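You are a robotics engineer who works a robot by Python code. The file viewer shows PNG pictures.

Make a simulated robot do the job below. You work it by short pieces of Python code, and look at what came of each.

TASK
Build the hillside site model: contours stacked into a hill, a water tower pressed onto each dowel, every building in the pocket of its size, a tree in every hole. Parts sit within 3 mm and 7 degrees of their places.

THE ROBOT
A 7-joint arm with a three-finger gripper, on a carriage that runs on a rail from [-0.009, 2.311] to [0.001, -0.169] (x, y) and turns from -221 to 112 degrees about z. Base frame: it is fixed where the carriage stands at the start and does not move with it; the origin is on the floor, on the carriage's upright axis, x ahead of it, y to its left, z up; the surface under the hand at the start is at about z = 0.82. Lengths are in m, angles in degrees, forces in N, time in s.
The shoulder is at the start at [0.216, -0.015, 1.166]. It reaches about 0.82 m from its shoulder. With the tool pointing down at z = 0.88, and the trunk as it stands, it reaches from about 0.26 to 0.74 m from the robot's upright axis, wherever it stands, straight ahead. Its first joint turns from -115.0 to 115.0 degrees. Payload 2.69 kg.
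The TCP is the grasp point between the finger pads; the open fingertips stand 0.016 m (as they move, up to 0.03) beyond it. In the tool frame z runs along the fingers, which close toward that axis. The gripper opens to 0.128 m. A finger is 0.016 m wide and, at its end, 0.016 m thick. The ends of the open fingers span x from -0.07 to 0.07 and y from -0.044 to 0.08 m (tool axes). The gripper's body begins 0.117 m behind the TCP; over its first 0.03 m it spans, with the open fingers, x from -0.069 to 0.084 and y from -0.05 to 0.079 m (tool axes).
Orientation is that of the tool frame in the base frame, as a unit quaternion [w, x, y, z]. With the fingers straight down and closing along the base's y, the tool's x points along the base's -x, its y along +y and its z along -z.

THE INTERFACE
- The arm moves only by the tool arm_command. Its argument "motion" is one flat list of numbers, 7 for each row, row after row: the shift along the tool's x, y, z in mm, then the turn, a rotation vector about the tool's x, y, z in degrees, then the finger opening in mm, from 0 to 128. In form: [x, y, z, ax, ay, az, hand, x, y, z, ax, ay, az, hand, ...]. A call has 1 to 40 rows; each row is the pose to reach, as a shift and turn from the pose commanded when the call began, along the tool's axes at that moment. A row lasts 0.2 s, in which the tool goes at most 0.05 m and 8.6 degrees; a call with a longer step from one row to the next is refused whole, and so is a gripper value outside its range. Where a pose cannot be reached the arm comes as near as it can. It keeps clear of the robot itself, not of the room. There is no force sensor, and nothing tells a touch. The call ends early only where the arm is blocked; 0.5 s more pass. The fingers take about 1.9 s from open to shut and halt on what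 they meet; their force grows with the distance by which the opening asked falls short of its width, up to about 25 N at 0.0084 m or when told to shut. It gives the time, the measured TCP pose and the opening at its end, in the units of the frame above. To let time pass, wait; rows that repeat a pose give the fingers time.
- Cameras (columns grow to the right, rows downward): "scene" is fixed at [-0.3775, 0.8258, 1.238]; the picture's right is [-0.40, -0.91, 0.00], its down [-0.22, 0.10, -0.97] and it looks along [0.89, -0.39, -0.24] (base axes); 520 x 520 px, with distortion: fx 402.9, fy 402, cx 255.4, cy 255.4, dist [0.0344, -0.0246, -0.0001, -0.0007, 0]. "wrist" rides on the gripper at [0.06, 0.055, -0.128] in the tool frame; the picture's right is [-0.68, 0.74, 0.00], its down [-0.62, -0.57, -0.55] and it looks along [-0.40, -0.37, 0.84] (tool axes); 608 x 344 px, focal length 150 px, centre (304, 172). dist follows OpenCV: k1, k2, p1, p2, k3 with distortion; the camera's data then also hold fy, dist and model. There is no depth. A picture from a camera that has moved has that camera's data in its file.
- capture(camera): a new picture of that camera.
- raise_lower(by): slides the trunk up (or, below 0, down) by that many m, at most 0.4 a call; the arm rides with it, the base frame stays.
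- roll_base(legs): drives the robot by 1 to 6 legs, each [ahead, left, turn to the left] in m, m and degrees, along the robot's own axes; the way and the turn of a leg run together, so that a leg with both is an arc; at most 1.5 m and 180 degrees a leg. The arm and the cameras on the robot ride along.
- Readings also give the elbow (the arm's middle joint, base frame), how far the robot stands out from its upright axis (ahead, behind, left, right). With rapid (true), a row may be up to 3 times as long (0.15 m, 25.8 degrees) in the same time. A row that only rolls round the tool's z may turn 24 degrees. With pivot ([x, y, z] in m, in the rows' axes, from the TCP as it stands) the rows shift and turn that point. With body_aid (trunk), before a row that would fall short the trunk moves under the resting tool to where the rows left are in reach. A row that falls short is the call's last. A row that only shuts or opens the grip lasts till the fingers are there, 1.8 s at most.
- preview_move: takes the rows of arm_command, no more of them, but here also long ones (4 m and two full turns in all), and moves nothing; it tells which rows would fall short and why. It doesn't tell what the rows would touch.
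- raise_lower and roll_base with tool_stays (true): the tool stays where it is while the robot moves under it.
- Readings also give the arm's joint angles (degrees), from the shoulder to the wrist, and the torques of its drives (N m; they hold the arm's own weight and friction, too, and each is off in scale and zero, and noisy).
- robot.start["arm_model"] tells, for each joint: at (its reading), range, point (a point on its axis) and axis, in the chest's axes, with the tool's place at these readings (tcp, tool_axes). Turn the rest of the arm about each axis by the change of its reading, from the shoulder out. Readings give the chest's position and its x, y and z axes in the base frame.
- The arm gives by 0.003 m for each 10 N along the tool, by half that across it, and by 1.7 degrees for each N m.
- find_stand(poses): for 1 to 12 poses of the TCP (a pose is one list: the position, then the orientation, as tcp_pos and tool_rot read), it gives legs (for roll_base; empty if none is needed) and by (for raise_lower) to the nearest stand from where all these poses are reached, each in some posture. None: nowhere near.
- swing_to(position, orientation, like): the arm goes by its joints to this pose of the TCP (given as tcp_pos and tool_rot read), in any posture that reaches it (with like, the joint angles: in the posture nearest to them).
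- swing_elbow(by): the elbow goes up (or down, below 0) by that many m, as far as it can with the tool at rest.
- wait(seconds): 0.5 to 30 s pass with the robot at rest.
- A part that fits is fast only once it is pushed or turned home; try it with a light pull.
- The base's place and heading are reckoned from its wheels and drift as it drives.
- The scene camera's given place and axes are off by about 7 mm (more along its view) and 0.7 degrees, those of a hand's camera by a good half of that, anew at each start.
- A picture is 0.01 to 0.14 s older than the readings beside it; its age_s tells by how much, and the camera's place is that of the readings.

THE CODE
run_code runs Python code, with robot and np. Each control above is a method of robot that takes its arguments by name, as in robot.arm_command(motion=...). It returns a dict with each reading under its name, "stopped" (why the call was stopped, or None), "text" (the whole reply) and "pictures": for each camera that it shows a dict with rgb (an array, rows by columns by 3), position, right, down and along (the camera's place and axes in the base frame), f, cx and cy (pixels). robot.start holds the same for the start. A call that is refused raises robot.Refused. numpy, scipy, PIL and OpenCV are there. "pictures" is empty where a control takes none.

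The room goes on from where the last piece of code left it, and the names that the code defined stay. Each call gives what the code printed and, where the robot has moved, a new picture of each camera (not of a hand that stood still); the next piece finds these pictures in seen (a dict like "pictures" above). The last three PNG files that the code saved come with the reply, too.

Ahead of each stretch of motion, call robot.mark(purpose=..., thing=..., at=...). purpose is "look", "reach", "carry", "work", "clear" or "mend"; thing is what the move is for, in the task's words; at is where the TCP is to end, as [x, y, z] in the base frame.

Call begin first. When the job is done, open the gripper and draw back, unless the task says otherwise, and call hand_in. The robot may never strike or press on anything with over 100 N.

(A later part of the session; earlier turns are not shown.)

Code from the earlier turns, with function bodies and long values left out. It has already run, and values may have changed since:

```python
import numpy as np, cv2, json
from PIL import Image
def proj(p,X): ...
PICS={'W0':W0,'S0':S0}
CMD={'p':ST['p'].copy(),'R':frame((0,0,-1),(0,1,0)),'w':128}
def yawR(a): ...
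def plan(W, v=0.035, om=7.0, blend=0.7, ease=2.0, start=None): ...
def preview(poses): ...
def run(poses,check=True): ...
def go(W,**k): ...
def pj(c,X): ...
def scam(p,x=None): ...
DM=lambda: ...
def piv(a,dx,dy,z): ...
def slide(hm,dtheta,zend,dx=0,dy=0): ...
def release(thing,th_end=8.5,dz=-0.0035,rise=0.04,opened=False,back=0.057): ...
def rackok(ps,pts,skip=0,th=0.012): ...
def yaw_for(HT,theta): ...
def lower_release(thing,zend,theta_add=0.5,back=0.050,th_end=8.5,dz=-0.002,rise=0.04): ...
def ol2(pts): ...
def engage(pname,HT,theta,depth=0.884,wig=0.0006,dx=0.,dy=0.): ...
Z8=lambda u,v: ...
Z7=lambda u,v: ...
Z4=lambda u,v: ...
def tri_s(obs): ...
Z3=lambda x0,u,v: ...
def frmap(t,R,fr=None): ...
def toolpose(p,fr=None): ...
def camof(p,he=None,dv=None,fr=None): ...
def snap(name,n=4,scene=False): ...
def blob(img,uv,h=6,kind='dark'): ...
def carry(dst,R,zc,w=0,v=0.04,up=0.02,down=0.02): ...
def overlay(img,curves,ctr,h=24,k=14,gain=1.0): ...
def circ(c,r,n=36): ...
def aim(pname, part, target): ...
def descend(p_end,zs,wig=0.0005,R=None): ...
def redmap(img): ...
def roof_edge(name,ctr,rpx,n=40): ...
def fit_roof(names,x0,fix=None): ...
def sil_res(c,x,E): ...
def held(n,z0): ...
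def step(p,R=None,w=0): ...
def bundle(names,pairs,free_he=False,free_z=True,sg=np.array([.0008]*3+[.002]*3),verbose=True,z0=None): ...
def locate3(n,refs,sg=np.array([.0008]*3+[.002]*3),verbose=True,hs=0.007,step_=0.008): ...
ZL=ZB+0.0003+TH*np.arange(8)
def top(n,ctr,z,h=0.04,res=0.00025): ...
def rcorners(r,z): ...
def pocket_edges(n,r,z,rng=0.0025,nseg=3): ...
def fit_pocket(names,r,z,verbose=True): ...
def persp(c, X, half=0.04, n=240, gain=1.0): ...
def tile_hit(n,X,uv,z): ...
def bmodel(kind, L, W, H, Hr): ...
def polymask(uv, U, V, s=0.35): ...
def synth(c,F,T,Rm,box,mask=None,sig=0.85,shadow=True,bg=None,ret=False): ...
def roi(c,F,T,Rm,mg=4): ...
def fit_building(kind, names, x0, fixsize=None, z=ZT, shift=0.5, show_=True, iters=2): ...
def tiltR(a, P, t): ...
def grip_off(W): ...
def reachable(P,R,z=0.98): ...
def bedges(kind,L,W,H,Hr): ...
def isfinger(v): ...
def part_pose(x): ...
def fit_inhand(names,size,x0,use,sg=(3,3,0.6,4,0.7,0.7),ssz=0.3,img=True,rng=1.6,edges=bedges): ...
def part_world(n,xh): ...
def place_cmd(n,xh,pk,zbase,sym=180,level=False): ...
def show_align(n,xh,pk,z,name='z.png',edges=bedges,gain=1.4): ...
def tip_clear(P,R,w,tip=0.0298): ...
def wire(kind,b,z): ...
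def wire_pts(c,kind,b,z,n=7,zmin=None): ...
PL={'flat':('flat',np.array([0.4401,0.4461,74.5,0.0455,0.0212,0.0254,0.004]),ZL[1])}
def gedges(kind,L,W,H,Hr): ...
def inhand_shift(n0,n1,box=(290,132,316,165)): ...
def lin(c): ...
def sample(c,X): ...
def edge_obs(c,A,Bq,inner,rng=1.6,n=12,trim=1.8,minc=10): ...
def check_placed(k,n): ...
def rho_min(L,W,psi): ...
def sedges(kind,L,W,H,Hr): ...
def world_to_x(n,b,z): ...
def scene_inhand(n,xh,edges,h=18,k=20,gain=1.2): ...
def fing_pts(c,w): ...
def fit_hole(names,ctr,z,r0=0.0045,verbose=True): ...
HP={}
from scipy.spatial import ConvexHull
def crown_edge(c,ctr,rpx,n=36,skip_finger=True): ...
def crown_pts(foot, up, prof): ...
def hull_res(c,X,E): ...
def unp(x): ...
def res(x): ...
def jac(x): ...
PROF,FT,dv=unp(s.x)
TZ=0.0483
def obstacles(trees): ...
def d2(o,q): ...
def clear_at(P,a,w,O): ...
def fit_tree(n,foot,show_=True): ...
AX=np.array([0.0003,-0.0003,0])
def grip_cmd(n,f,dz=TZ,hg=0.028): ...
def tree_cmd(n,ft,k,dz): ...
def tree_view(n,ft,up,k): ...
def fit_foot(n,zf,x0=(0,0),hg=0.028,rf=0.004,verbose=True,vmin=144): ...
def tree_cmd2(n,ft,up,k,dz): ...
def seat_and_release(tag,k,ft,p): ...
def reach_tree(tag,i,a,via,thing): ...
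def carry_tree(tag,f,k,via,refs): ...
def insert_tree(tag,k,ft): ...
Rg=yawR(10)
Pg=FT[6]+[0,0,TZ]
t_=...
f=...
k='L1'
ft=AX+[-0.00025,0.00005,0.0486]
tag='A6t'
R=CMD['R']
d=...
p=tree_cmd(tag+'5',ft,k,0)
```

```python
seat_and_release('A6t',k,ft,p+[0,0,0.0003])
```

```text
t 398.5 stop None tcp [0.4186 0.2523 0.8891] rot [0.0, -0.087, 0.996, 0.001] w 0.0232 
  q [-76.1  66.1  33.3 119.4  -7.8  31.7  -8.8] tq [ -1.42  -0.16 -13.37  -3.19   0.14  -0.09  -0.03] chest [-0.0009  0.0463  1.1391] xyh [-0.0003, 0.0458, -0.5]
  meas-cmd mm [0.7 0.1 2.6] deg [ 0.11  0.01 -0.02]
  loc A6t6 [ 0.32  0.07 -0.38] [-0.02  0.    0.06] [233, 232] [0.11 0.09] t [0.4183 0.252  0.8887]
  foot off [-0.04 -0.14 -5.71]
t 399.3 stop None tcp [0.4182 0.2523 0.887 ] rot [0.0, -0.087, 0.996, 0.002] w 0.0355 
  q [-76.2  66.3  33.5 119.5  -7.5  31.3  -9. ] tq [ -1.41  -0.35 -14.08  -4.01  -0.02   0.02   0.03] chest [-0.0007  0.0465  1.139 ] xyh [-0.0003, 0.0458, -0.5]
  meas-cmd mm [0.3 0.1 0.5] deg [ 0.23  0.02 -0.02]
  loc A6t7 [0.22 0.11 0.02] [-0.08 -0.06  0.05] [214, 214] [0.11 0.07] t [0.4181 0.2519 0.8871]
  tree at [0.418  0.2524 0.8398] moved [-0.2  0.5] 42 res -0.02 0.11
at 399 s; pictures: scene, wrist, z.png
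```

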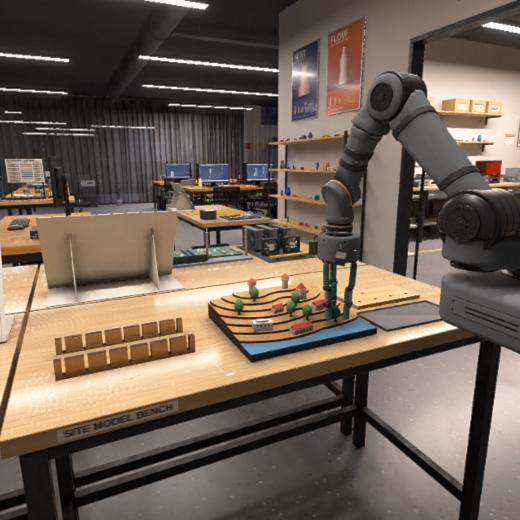

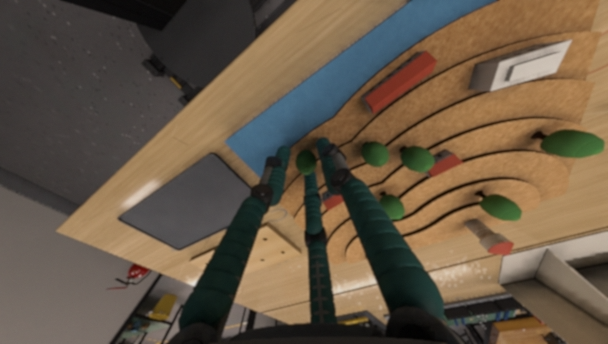

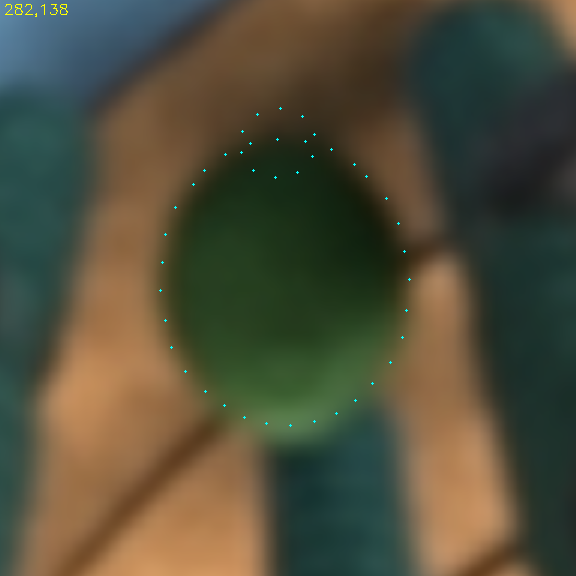

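```python
pf=np.array([0.43,0.15,1.02])
robot.mark(purpose='clear',thing='finished site model',at=pf.tolist())
p0=CMD['p'].copy(); R0=CMD['R']
r=go([(p0+[0,0,0.055],R0,36,0.025),(np.array([0.422,0.225,0.985]),yawR(22),55),(pf,yawR(50),85)],v=0.04)
robot.wait(seconds=1.0)
snap('Z',n=8,scene=True); c=locate3('Z',['A6t3','A5t7','A4t7','H2b','L2'])
def all_pts(c):
    X=[wire_pts(c,kind,b,z,n=5,zmin=z+0.005) for kind,b,z in PL.values()]
    X+=[circ(np.array([x_,y_,0.8818+0.0372]),0.0126,10) for x_,y_ in [(0.6148,0.3956),(0.6201,0.2872)]]
    return np.vstack(X)
def annotate(c,img,P,box,k):
    x0,y0,x1,y1=box; im=cv2.warpAffine(img,np.array([[k,0,-x0*k],[0,k,-y0*k]],float),((x1-x0)*k,(y1-y0)*k),flags=cv2.INTER_CUBIC); U=[P(c,all_pts(c))]
    for l,h in HP.values():
        uv=P(c,crown_pts(np.array([h[0],h[1],ZL[l-1]]),[0,0,1],PROF)); U.append(uv[ConvexHull(uv).vertices])
    for m in np.vstack(U): cv2.circle(im,(int(round((m[0]-x0)*k)),int(round((m[1]-y0)*k))),1,(0,255,255),-1)
    return im
Image.fromarray(annotate(scam(PICS['SZ']),PICS['SZ']['rgb'],proj,(204,266,380,366),8)).save('z.png')
uv=pj(c,all_pts(c)); x0,y0=(uv.min(0)-30).astype(int); x1,y1=(uv.max(0)+30).astype(int)
Image.fromarray(annotate(c,c['rgb'],pj,(x0,y0,x1,y1),5)).save('z2.png')
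```

```text
t 402.3 stop None tcp [0.4298 0.1509 1.0206] rot [0.001, -0.423, 0.906, 0.003] w 0.0855 
  q [-59.7  65.5  10.3 117.3 -16.   61.3 -73.2] tq [ -1.02  -0.27 -10.24  -6.22  -0.05   0.14  -0.03] chest [-0.0006  0.0466  1.1395] xyh [-0.0003, 0.0458, -0.5]
  meas-cmd mm [-0.2  0.9  0.6] deg [0.36 0.04 0.05]
  loc Z [-0.06 -0.46 -0.31] [-0.02 -0.04  0.09] [83, 87, 100, 103, 82] [0.14 0.14] t [0.4304 0.1503 1.0209]
at 403 s; pictures: scene, wrist, z.png, z2.png
```

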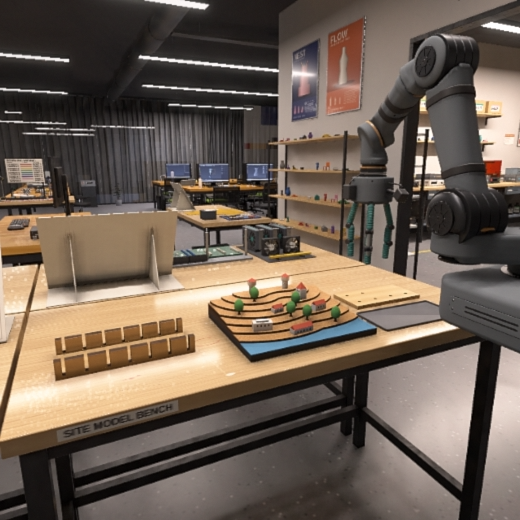

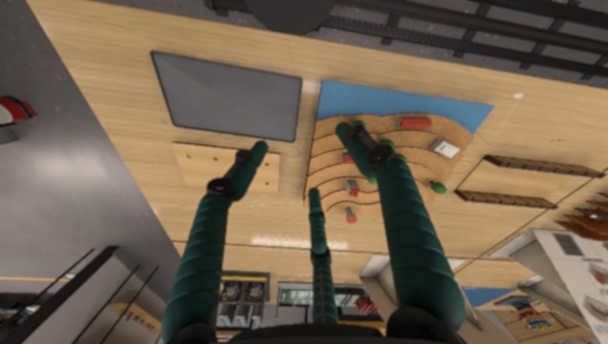

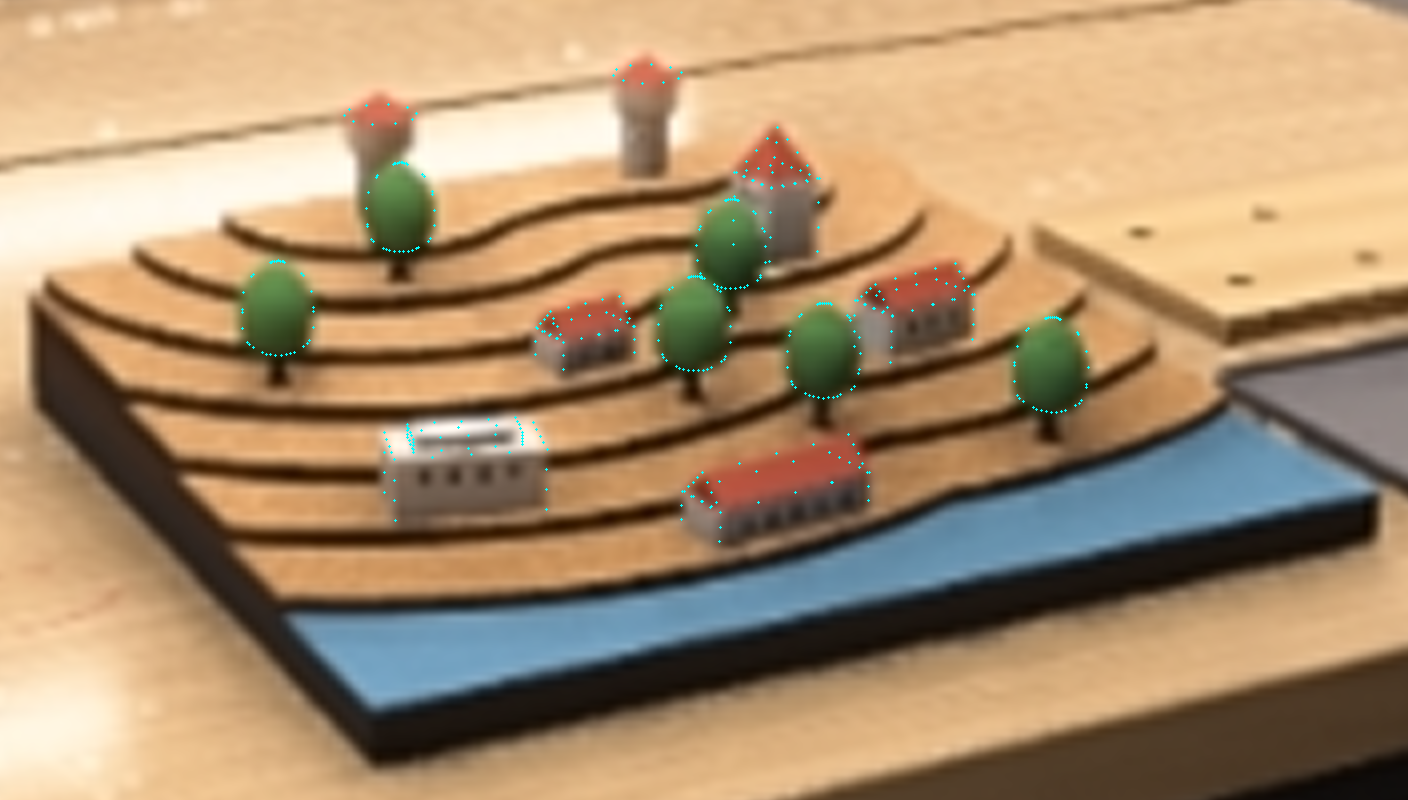

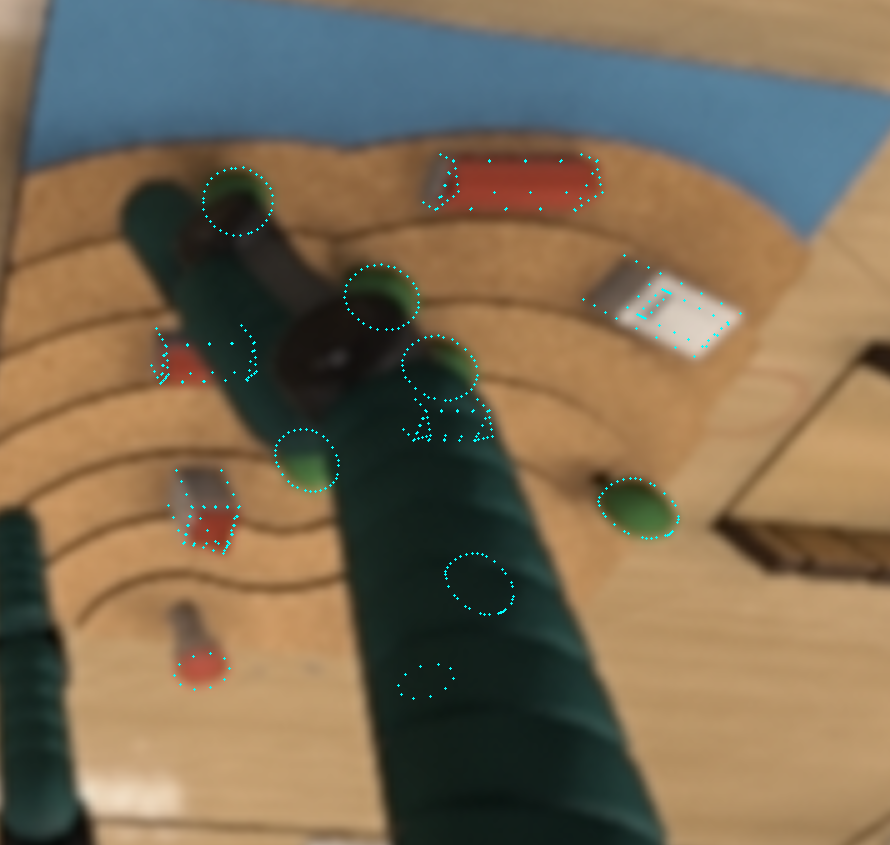

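```python
xa=fit_roof(['B8','Q2','Q3','A23','A27','A6t3'],np.array([0.6148,0.3956,0.919])); print('left tower: off dowel',np.round((xa[:2]-[0.6148,0.3956])*1e3,1),'rim above cork',round((xa[2]-0.8818)*1e3,1))
xb=fit_roof(['J2','J3','H2b','H4b','A13','A4t7','F2'],np.array([0.6201,0.2872,0.919])); print('right tower: off dowel',np.round((xb[:2]-[0.6201,0.2872])*1e3,1),'rim above cork',round((xb[2]-0.8818)*1e3,1),'(on the table it was 37.2)')
for k_,n in [('L4b','A6t3'),('L6','A6t3'),('L3','A6t3'),('L4a','A6t3'),('L2','A6t3')]:
    l,h=HP[k_]; print(k_,end=''); fit_tree(n,[h[0],h[1],ZL[l-1]],show_=False)
```

```text
[614.52 395.37 918.59  12.57   7.94] [('B8', 40, 0.13), ('Q2', 40, 0.09), ('Q3', 40, 0.14), ('A23', 40, 0.3), ('A27', 40, 0.16), ('A6t3', 40, 0.19)]
left tower: off dowel [-0.3 -0.2] rim above cork 36.8
[619.5  287.58 917.45  12.44   7.94] [('J2', 40, 0.17), ('J3', 40, 0.16), ('H2b', 40, 0.14), ('H4b', 40, 0.16), ('A13', 40, 0.19), ('A4t7', 40, 0.29), ('F2', 40, 0.22)]
right tower: off dowel [-0.6  0.4] rim above cork 35.6 (on the table it was 37.2)
L4b  tree at [0.5251 0.4707 0.8578] moved [ 0.2 -0.5] 48 res -0.24 0.27
L6  tree at [0.5673 0.4088 0.8698] moved [-0.1 -0.6] 48 res -0.27 0.27
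L3  tree at [0.4704 0.3514 0.8518] moved [0.1 0.1] 48 res 0.01 0.11
L4a  tree at [0.5165 0.3112 0.8578] moved [-0.8  0.4] 48 res -0.15 0.2
L2  tree at [0.446  0.3185 0.8458] moved [0.1 0.1] 48 res 0.05 0.1
at 403 s; pictures: none, as the robot has not moved
```

Request:
hand_in()

```text
Handed in.
```

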